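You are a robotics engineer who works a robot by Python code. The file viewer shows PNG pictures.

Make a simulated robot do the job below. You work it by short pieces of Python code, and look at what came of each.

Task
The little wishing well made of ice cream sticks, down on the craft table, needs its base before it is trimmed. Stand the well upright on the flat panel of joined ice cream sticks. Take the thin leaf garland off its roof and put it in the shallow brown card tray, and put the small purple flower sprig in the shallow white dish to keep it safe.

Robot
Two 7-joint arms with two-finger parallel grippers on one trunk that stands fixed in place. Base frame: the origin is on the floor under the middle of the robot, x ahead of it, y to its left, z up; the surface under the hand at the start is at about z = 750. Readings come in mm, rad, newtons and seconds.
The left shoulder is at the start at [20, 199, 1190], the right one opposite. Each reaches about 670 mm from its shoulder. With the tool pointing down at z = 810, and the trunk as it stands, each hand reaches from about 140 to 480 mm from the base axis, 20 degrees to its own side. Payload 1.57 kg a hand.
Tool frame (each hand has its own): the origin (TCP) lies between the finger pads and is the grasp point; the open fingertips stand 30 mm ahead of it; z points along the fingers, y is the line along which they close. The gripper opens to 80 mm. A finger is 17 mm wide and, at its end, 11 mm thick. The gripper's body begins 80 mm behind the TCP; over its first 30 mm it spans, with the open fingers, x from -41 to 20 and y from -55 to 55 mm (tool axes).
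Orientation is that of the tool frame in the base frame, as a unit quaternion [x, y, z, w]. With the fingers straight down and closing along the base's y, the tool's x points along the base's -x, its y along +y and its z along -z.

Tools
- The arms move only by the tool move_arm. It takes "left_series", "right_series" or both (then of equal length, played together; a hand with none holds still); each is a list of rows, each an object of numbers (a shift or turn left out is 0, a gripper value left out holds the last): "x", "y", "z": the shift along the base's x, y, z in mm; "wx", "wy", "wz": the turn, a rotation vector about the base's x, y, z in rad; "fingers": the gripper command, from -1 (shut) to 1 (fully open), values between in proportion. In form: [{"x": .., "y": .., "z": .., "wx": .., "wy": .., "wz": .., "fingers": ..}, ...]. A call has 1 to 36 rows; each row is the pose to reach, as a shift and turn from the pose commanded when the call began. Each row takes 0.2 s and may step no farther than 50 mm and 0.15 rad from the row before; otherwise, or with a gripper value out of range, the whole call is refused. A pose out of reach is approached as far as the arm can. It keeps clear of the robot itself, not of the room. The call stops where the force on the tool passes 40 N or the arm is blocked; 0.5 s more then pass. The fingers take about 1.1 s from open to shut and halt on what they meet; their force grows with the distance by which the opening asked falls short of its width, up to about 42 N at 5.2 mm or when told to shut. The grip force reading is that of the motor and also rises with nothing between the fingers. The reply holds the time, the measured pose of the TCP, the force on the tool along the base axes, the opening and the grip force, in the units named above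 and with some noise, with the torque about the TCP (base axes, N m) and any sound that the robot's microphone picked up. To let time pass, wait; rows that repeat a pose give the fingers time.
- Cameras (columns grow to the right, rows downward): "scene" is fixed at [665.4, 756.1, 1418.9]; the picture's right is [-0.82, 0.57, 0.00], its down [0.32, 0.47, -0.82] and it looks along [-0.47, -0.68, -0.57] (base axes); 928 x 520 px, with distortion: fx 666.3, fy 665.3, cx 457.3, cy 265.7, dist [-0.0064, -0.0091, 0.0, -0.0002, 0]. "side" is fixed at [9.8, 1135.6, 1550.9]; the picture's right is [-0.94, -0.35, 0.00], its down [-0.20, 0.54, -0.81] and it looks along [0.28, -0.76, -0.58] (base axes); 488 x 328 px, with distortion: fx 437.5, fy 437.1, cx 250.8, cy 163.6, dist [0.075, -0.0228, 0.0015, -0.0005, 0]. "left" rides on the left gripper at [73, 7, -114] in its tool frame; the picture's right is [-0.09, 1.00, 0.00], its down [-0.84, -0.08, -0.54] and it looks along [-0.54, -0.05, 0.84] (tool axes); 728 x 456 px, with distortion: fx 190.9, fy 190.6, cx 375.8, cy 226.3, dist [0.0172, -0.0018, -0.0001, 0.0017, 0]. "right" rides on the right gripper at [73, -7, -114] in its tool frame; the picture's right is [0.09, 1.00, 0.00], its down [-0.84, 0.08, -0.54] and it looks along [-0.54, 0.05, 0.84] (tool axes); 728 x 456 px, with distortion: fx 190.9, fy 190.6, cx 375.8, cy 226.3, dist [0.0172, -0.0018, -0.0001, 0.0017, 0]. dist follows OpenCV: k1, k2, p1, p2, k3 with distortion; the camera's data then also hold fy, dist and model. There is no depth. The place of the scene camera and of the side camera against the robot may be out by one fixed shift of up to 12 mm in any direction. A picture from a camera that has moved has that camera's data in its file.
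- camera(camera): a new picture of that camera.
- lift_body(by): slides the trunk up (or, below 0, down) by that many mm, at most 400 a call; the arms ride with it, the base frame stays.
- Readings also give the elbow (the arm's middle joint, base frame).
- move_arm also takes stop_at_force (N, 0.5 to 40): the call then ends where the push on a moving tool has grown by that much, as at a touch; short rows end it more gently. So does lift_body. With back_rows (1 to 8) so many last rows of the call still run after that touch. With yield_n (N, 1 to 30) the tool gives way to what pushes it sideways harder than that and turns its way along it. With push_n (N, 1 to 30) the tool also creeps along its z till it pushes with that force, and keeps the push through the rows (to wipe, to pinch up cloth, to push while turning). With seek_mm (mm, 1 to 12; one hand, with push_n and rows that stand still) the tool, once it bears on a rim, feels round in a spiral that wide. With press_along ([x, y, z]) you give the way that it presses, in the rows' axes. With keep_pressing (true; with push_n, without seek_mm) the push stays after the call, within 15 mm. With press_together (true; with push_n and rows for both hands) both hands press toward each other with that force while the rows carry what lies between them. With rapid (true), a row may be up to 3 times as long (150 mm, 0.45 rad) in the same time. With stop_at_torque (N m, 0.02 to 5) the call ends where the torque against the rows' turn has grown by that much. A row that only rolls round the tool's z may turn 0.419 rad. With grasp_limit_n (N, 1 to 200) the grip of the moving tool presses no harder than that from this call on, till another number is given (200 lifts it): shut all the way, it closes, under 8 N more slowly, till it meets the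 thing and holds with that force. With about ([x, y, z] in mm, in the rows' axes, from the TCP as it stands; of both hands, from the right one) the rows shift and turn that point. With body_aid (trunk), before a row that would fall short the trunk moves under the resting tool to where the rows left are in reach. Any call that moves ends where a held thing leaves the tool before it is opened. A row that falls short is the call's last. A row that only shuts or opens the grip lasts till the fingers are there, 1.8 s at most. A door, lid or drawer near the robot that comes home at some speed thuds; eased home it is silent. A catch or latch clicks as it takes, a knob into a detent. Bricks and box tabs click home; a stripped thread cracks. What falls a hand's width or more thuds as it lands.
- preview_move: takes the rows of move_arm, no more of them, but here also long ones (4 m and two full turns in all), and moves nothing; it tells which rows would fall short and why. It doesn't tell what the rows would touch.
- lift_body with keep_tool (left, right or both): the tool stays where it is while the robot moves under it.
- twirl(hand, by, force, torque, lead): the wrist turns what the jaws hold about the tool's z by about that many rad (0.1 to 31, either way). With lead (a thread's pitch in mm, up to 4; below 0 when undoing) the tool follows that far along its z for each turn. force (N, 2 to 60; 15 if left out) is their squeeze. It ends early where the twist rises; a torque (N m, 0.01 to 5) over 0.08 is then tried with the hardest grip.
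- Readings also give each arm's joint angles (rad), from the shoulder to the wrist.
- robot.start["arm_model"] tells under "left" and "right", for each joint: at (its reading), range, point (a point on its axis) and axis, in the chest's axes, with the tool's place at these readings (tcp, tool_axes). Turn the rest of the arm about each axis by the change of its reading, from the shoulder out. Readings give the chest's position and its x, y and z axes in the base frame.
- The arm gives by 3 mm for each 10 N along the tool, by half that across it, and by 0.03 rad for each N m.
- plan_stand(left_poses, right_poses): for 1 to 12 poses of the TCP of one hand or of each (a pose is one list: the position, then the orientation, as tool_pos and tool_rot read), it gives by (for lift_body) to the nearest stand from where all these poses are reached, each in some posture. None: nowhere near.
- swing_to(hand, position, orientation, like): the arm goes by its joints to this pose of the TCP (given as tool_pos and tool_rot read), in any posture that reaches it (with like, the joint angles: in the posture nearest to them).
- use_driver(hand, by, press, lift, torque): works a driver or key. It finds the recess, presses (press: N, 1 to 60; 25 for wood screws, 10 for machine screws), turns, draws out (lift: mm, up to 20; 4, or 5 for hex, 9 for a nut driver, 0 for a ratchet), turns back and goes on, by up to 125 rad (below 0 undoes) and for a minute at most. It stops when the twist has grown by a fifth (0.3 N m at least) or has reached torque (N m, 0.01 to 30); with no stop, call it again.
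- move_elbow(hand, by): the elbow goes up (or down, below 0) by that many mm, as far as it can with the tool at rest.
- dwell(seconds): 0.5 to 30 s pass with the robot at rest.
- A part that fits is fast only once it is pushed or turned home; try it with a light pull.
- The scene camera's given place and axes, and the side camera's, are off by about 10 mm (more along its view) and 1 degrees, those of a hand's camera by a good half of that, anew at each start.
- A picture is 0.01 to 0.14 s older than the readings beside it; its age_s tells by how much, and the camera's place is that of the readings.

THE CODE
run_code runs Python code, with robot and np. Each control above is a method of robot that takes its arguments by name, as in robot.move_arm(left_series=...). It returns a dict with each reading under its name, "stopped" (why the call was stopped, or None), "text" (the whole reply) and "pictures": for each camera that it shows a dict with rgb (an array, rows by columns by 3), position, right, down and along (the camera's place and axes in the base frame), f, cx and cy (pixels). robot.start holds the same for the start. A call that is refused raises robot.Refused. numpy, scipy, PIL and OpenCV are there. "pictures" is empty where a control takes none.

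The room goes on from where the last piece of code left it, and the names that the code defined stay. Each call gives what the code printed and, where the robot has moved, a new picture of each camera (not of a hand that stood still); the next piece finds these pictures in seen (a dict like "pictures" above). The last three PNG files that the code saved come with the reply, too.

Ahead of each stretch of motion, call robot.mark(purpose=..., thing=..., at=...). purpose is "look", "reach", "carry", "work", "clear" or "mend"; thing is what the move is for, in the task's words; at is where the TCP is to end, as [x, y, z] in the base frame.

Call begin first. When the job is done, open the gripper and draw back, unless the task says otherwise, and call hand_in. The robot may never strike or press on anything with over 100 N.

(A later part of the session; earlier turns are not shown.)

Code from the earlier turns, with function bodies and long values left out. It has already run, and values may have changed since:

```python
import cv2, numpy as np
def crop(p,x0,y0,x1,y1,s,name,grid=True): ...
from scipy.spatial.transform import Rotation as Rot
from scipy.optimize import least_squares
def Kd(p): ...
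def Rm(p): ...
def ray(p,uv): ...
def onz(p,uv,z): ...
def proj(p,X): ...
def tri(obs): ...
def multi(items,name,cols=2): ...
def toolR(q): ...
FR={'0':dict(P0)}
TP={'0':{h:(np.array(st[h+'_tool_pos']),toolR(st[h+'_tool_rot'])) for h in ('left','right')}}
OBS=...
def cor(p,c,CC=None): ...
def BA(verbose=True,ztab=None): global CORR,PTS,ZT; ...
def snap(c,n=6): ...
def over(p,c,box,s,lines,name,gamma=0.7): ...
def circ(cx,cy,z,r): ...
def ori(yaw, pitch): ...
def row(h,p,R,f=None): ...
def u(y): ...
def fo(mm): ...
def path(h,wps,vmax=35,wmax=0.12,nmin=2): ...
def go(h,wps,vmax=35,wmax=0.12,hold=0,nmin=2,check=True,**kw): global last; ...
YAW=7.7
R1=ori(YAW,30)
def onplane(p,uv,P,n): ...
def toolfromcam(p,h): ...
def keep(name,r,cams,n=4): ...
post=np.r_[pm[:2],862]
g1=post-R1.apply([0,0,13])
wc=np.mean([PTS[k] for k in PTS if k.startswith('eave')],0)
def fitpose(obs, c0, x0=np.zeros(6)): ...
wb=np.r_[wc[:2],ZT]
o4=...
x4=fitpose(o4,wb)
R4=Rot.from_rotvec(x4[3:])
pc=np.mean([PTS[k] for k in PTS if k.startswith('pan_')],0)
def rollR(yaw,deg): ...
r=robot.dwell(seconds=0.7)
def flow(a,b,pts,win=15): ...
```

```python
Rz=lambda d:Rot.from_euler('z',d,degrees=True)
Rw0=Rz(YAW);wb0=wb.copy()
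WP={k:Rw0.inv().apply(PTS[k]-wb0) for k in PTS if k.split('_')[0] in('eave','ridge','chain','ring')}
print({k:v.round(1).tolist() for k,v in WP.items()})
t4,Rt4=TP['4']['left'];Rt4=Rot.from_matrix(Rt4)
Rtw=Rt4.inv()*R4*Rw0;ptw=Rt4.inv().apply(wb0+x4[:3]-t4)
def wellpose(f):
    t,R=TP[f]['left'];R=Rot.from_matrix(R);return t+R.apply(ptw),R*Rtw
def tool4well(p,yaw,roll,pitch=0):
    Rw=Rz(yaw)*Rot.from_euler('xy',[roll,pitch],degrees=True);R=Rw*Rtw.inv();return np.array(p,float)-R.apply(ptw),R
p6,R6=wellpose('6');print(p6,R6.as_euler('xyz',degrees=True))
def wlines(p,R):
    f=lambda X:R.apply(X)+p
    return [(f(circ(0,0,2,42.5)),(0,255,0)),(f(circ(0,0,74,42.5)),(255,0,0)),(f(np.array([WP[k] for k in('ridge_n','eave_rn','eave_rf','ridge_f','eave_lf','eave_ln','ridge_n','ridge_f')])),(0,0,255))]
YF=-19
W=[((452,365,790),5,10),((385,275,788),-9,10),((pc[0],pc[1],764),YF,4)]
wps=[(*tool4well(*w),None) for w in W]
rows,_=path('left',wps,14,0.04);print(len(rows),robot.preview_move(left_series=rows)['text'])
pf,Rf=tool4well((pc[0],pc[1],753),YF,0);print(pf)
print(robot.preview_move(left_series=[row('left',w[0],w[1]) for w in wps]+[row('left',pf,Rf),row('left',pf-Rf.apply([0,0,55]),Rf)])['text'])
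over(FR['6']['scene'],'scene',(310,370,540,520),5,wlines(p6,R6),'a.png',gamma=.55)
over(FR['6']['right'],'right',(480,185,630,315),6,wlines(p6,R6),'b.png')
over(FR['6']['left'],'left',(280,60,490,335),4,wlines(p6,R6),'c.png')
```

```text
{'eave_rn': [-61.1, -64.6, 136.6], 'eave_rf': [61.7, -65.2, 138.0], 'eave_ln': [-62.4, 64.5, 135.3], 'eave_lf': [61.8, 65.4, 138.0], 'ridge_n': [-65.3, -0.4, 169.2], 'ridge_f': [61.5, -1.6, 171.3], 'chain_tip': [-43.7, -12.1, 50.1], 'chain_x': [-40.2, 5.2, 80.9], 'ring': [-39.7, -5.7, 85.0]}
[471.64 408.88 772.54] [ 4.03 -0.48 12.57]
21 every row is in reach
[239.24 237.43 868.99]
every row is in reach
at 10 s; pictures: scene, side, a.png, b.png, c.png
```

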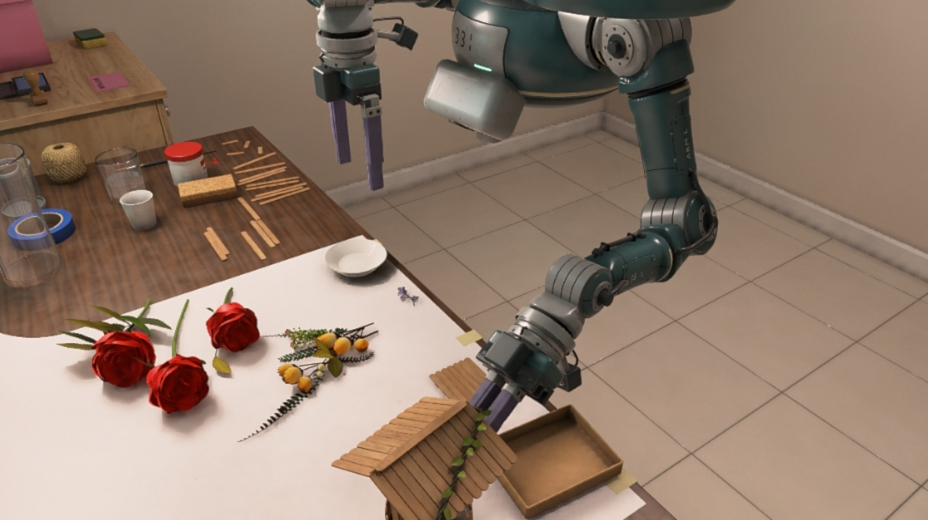

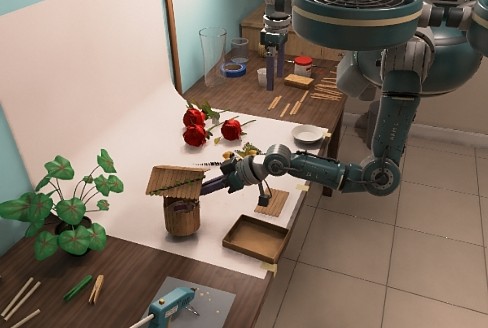

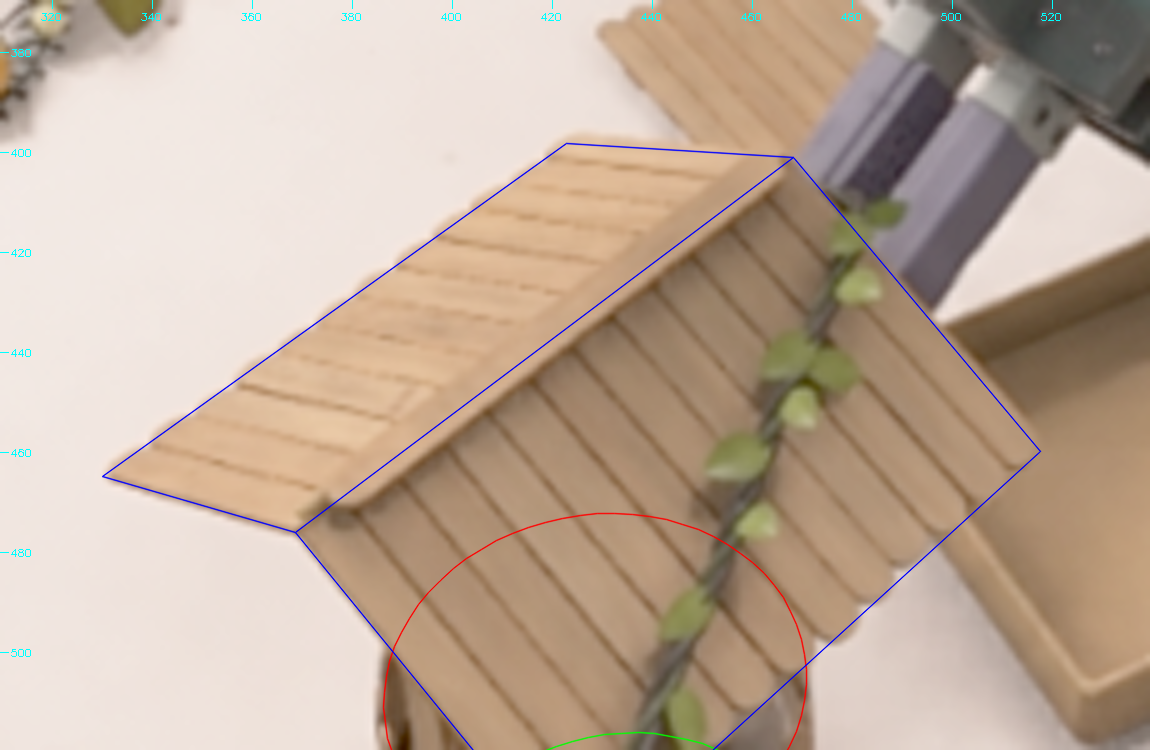

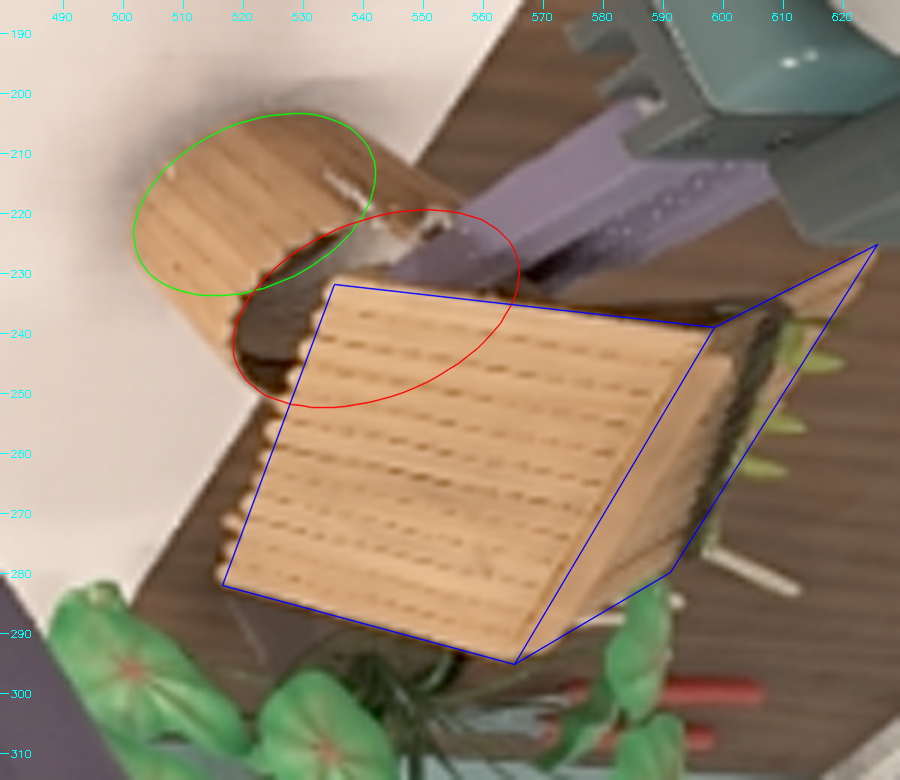

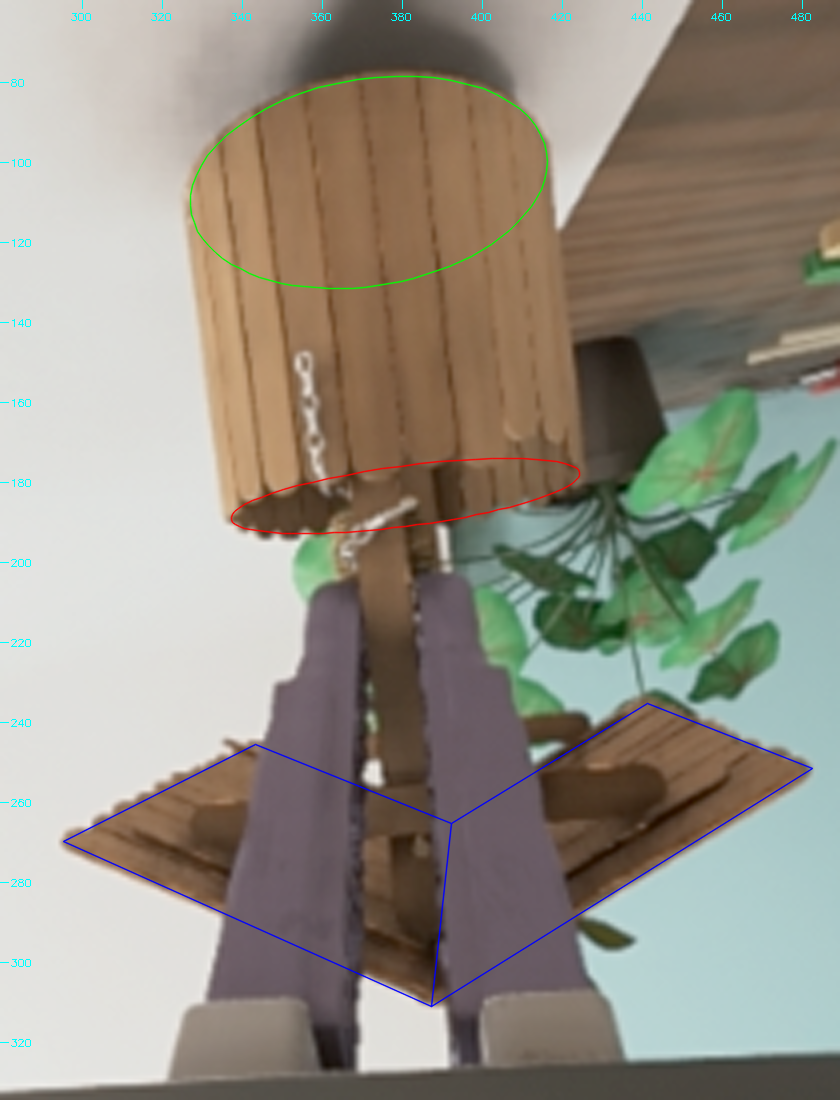

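```python
robot.mark(purpose='carry',thing='wishing well onto the panel of joined sticks',at=pf.tolist())
r=go('left',wps,vmax=12,wmax=0.035)
keep('7',r,['left','scene','side','right'])
p7,R7=wellpose('7');print(p7,R7.as_euler('xyz',degrees=True))
print('left cam leaf',flow(FR['6']['left'],FR['7']['left'],[(434,294),(478,252),(299,269),(355,150)],9))
pan=[(np.array([PTS[k] for k in('pan_nr','pan_nl','pan_fl','pan_fr','pan_nr')]),(255,255,0))]
over(FR['7']['scene'],'scene',(400,240,570,430),6,wlines(p7,R7)+pan,'a.png',gamma=.55)
over(FR['7']['right'],'right',(420,50,630,200),6,wlines(p7,R7)+pan,'b.png')
over(FR['7']['left'],'left',(270,30,490,335),4,wlines(p7,R7)+pan,'c.png')
```

```text
23 rows; target [236.61 229.79 879.61]
time: 15.1
left_tool_pos: [235.4, 230.1, 878.3]
left_tool_rot: [0.206, 0.845, -0.05, 0.49]
left_contact_force: [-0.2, -0.6, -0.1]
left_torque: [0.03, 0.05, -0.01]
left_opening: 9.9
left_finger_force: 24.8
left_joint angles: [-1.044, 0.62, 0.183, 2.344, 0.562, -0.251, -0.225]
left_elbow: [-133.5, 341.9, 1071.0]
left joints allow a turn about the tool's z of: [4.887, -3.491]
trunk travel left (down, up): [-565.0, 675.0]
chest position: [0.1, 0.3, 1190.2]
[290.04 220.92 763.97] [  4.06   0.23 -18.71]
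left cam leaf [[ -0.14  -0.83]
 [ -0.64   0.38]
 [ -0.44  -0.03]
 [-15.15  24.55]]
at 15 s; pictures: scene, left, side, a.png, b.png, c.png
```

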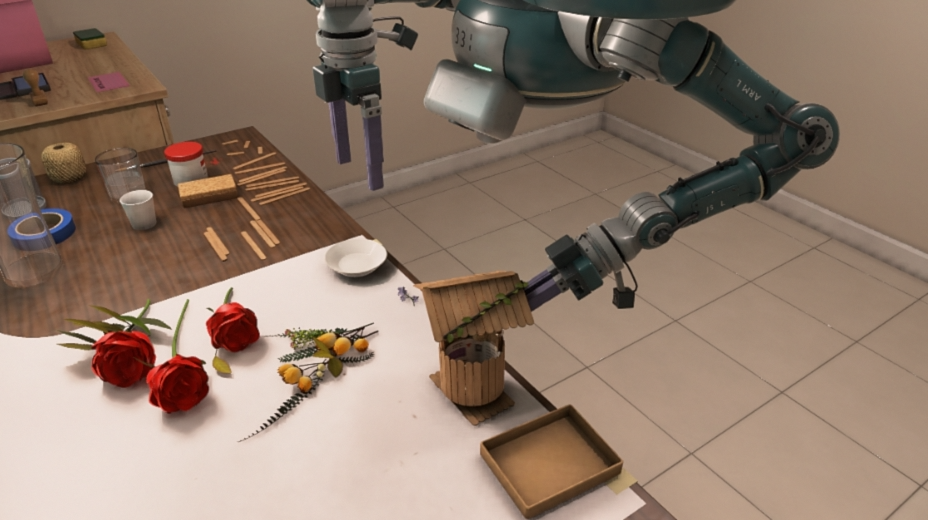

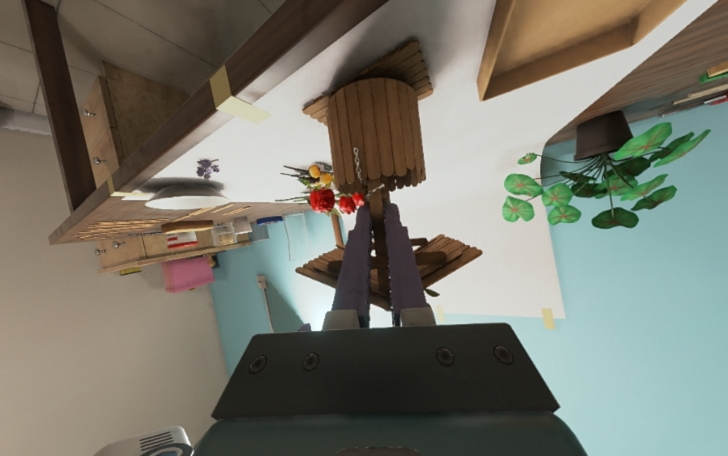

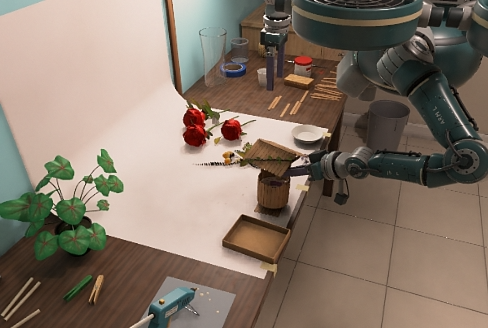

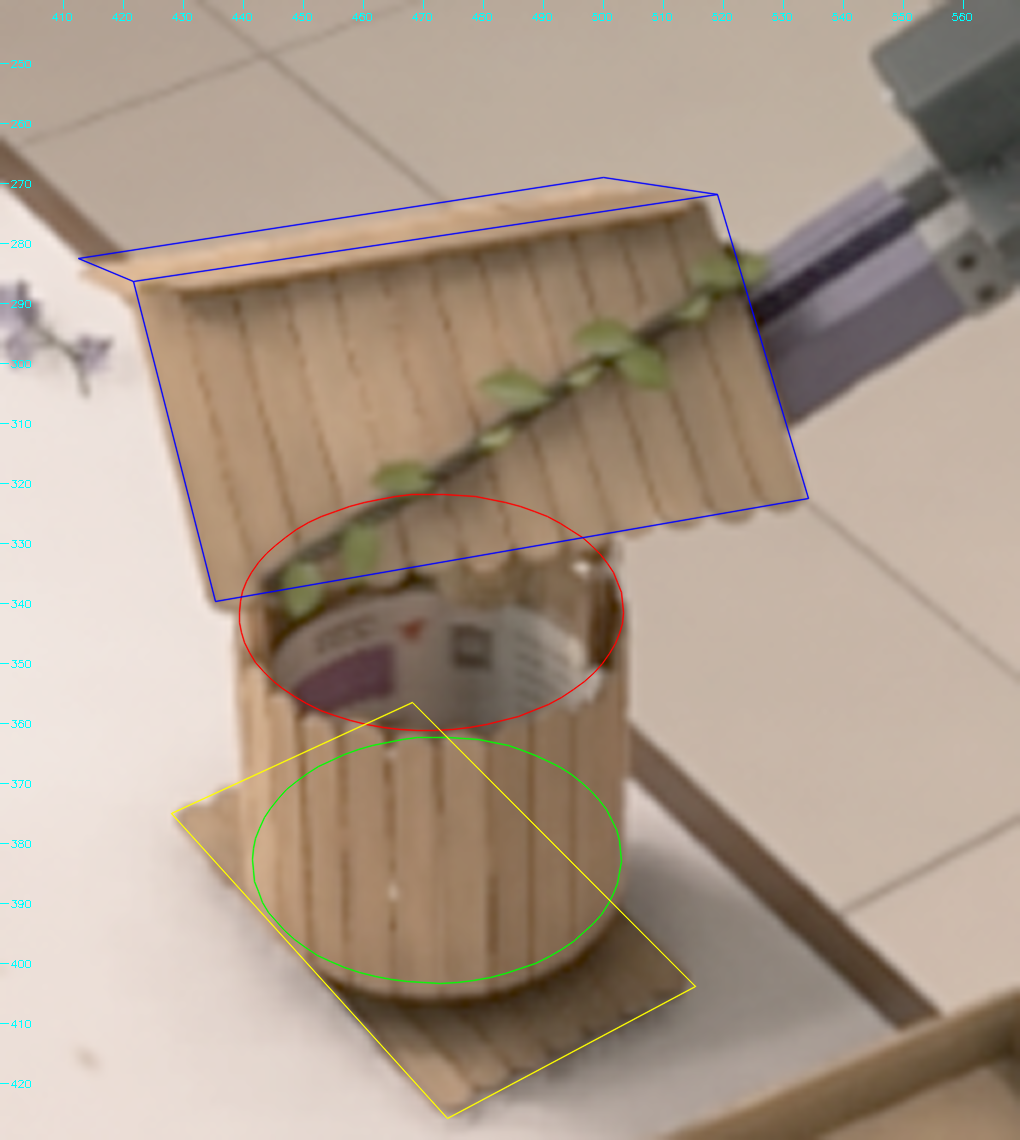

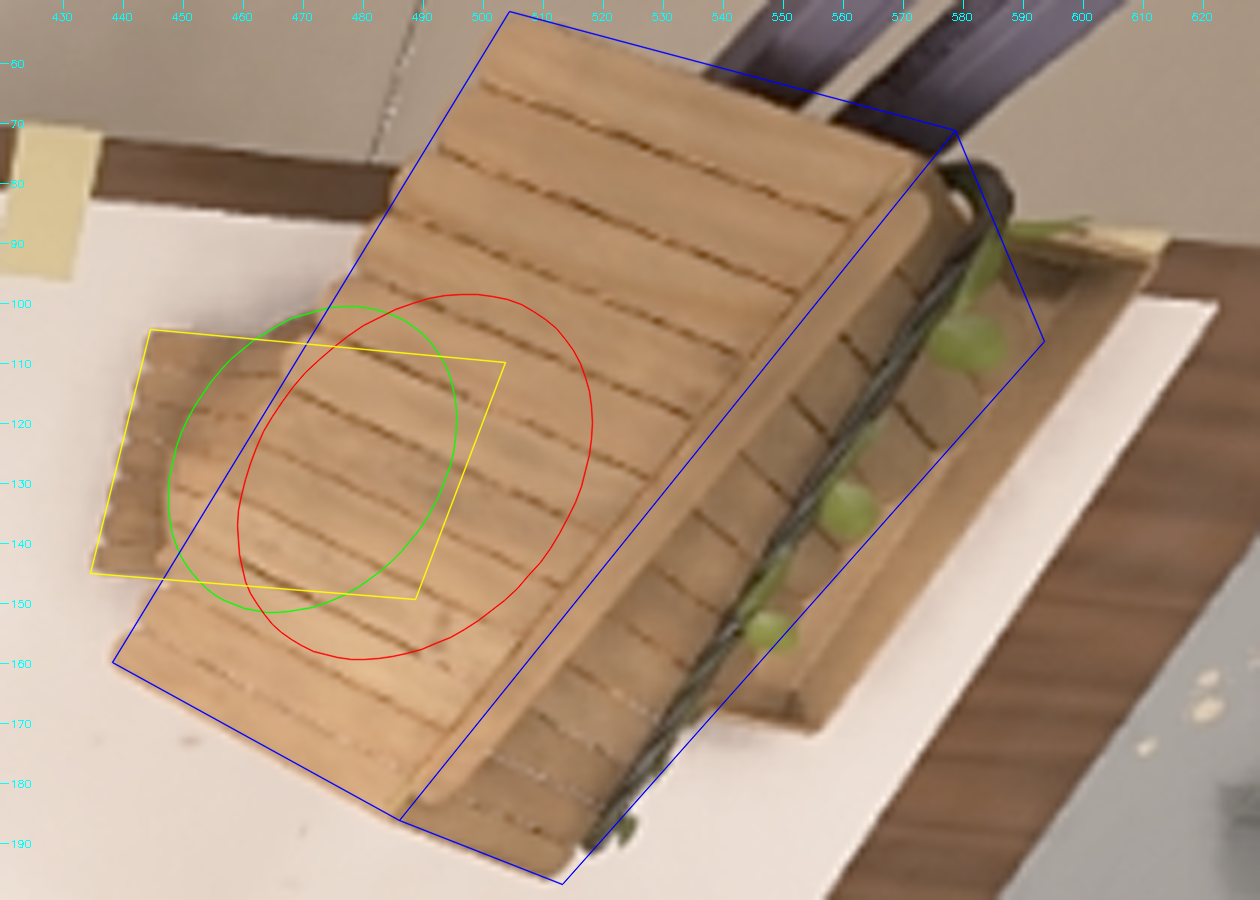

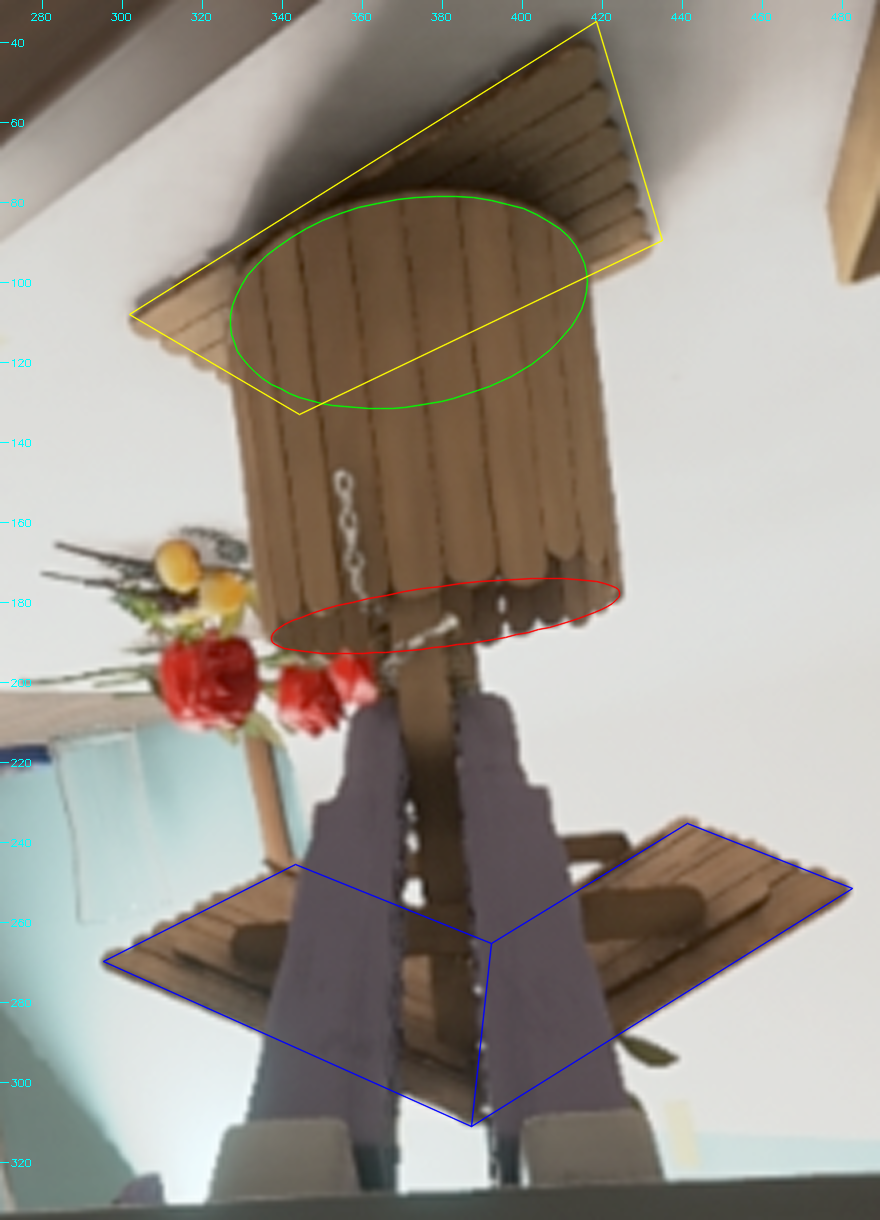

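```python
allp=[(PTS[k][None],(255,0,0)) for k in PTS if k.split('_')[0] in('pan','T','tray','stem')]
over(FR['7']['left'],'left',(290,20,510,140),6,allp,'a.png',gamma=.55)
over(FR['7']['left'],'left',(90,50,290,220),6,allp,'b.png',gamma=.7)
over(FR['7']['scene'],'scene',(405,260,545,430),7,[],'c.png',gamma=.6)
print(TP['7']['left'][0],r['left_tool_pos'])
```

```text
[234.8  229.51 879.8 ] [235.4, 230.1, 878.3]
at 15 s; pictures: a.png, b.png, c.png
```

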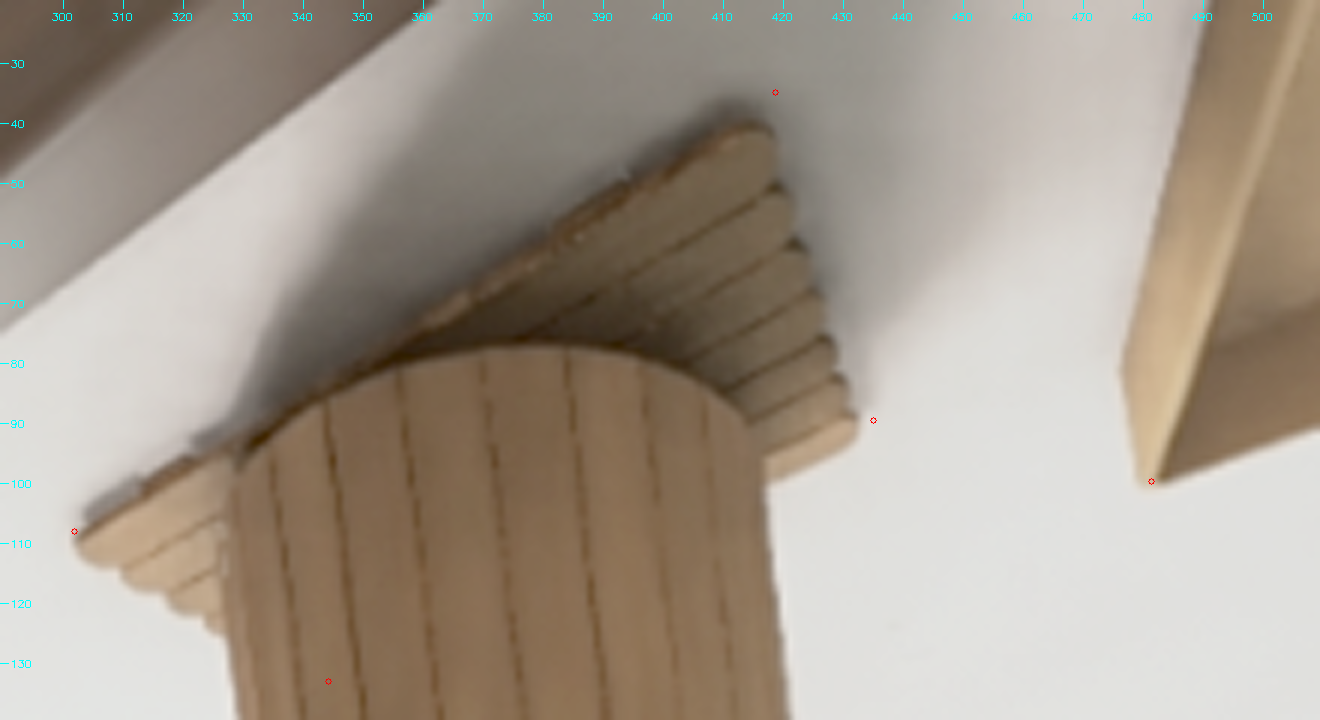

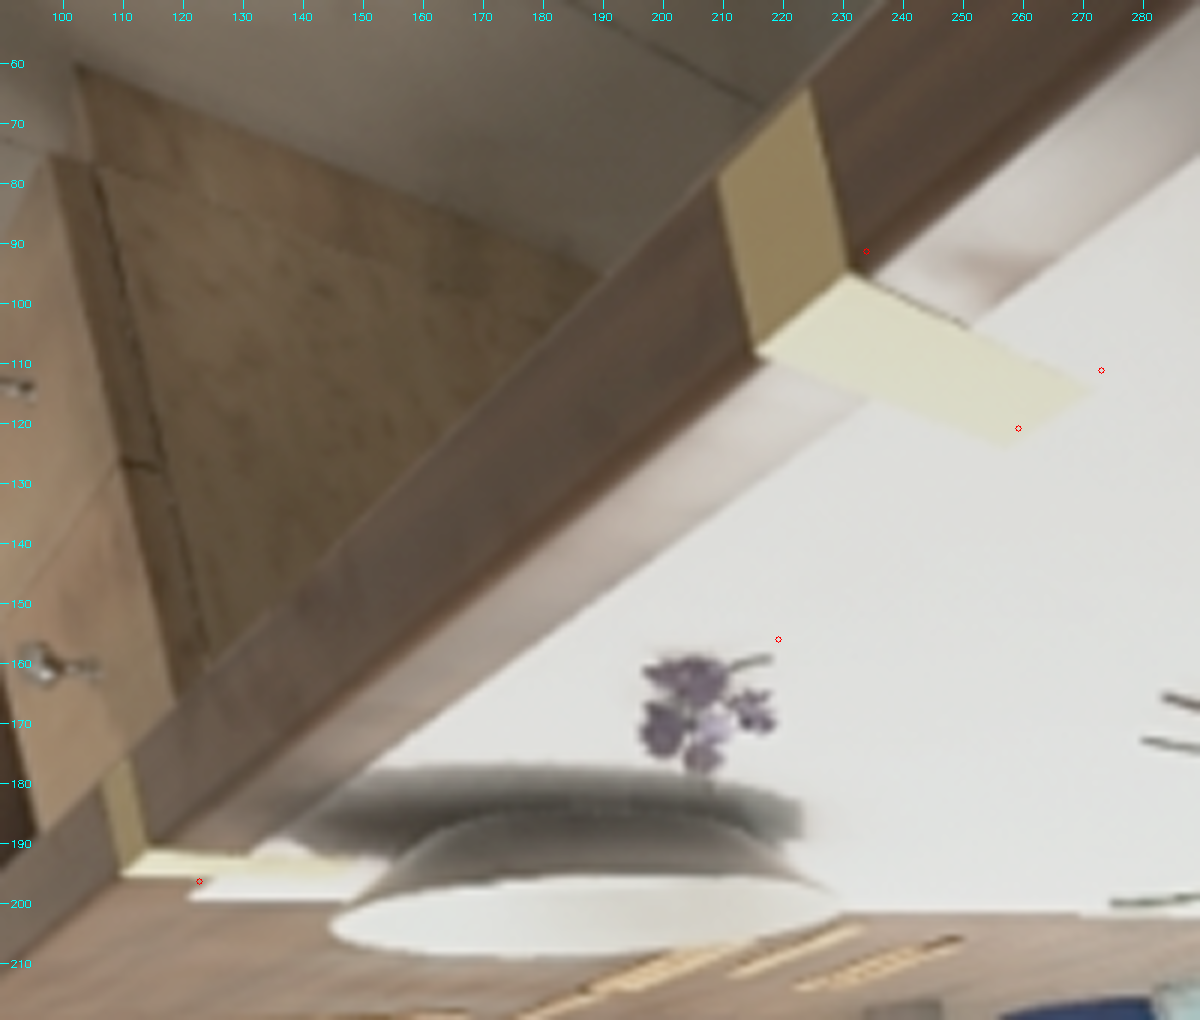

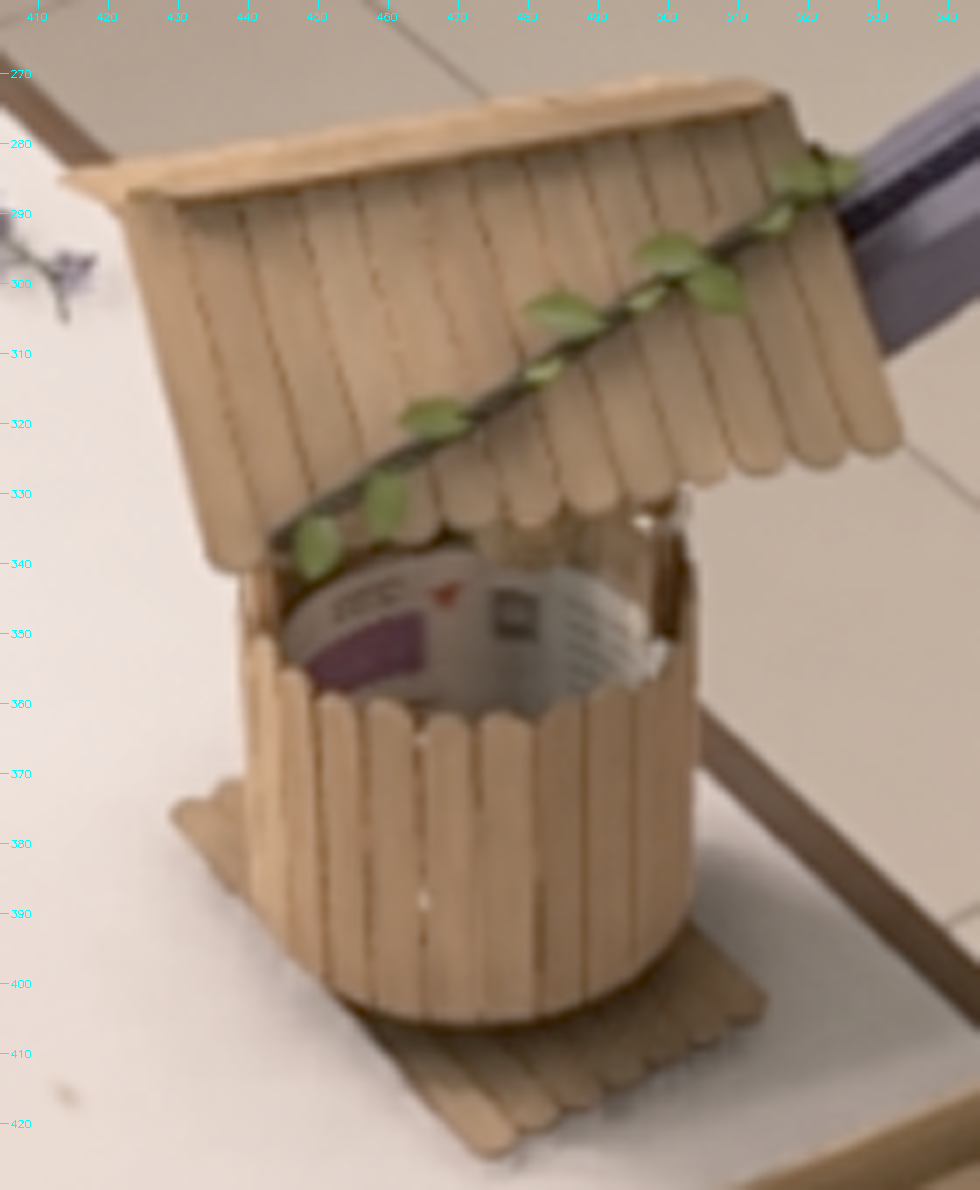

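```python
multi([(FR['1']['left'],230,0,450,60,6),(FR['1']['left'],440,60,660,180,6)],'a.png',cols=1)
multi([(FR['2']['left'],470,60,690,190,6),(FR['2']['left'],0,105,220,175,6)],'b.png',cols=1)
multi([(FR['0']['left'],430,120,580,230,5),(FR['0']['right'],570,120,720,220,5),(FR['0']['side'],130,255,280,328,5),(FR['1']['left'],80,100,230,170,5)],'c.png',cols=2)
```

```text
at 15 s; pictures: a.png, b.png, c.png
```

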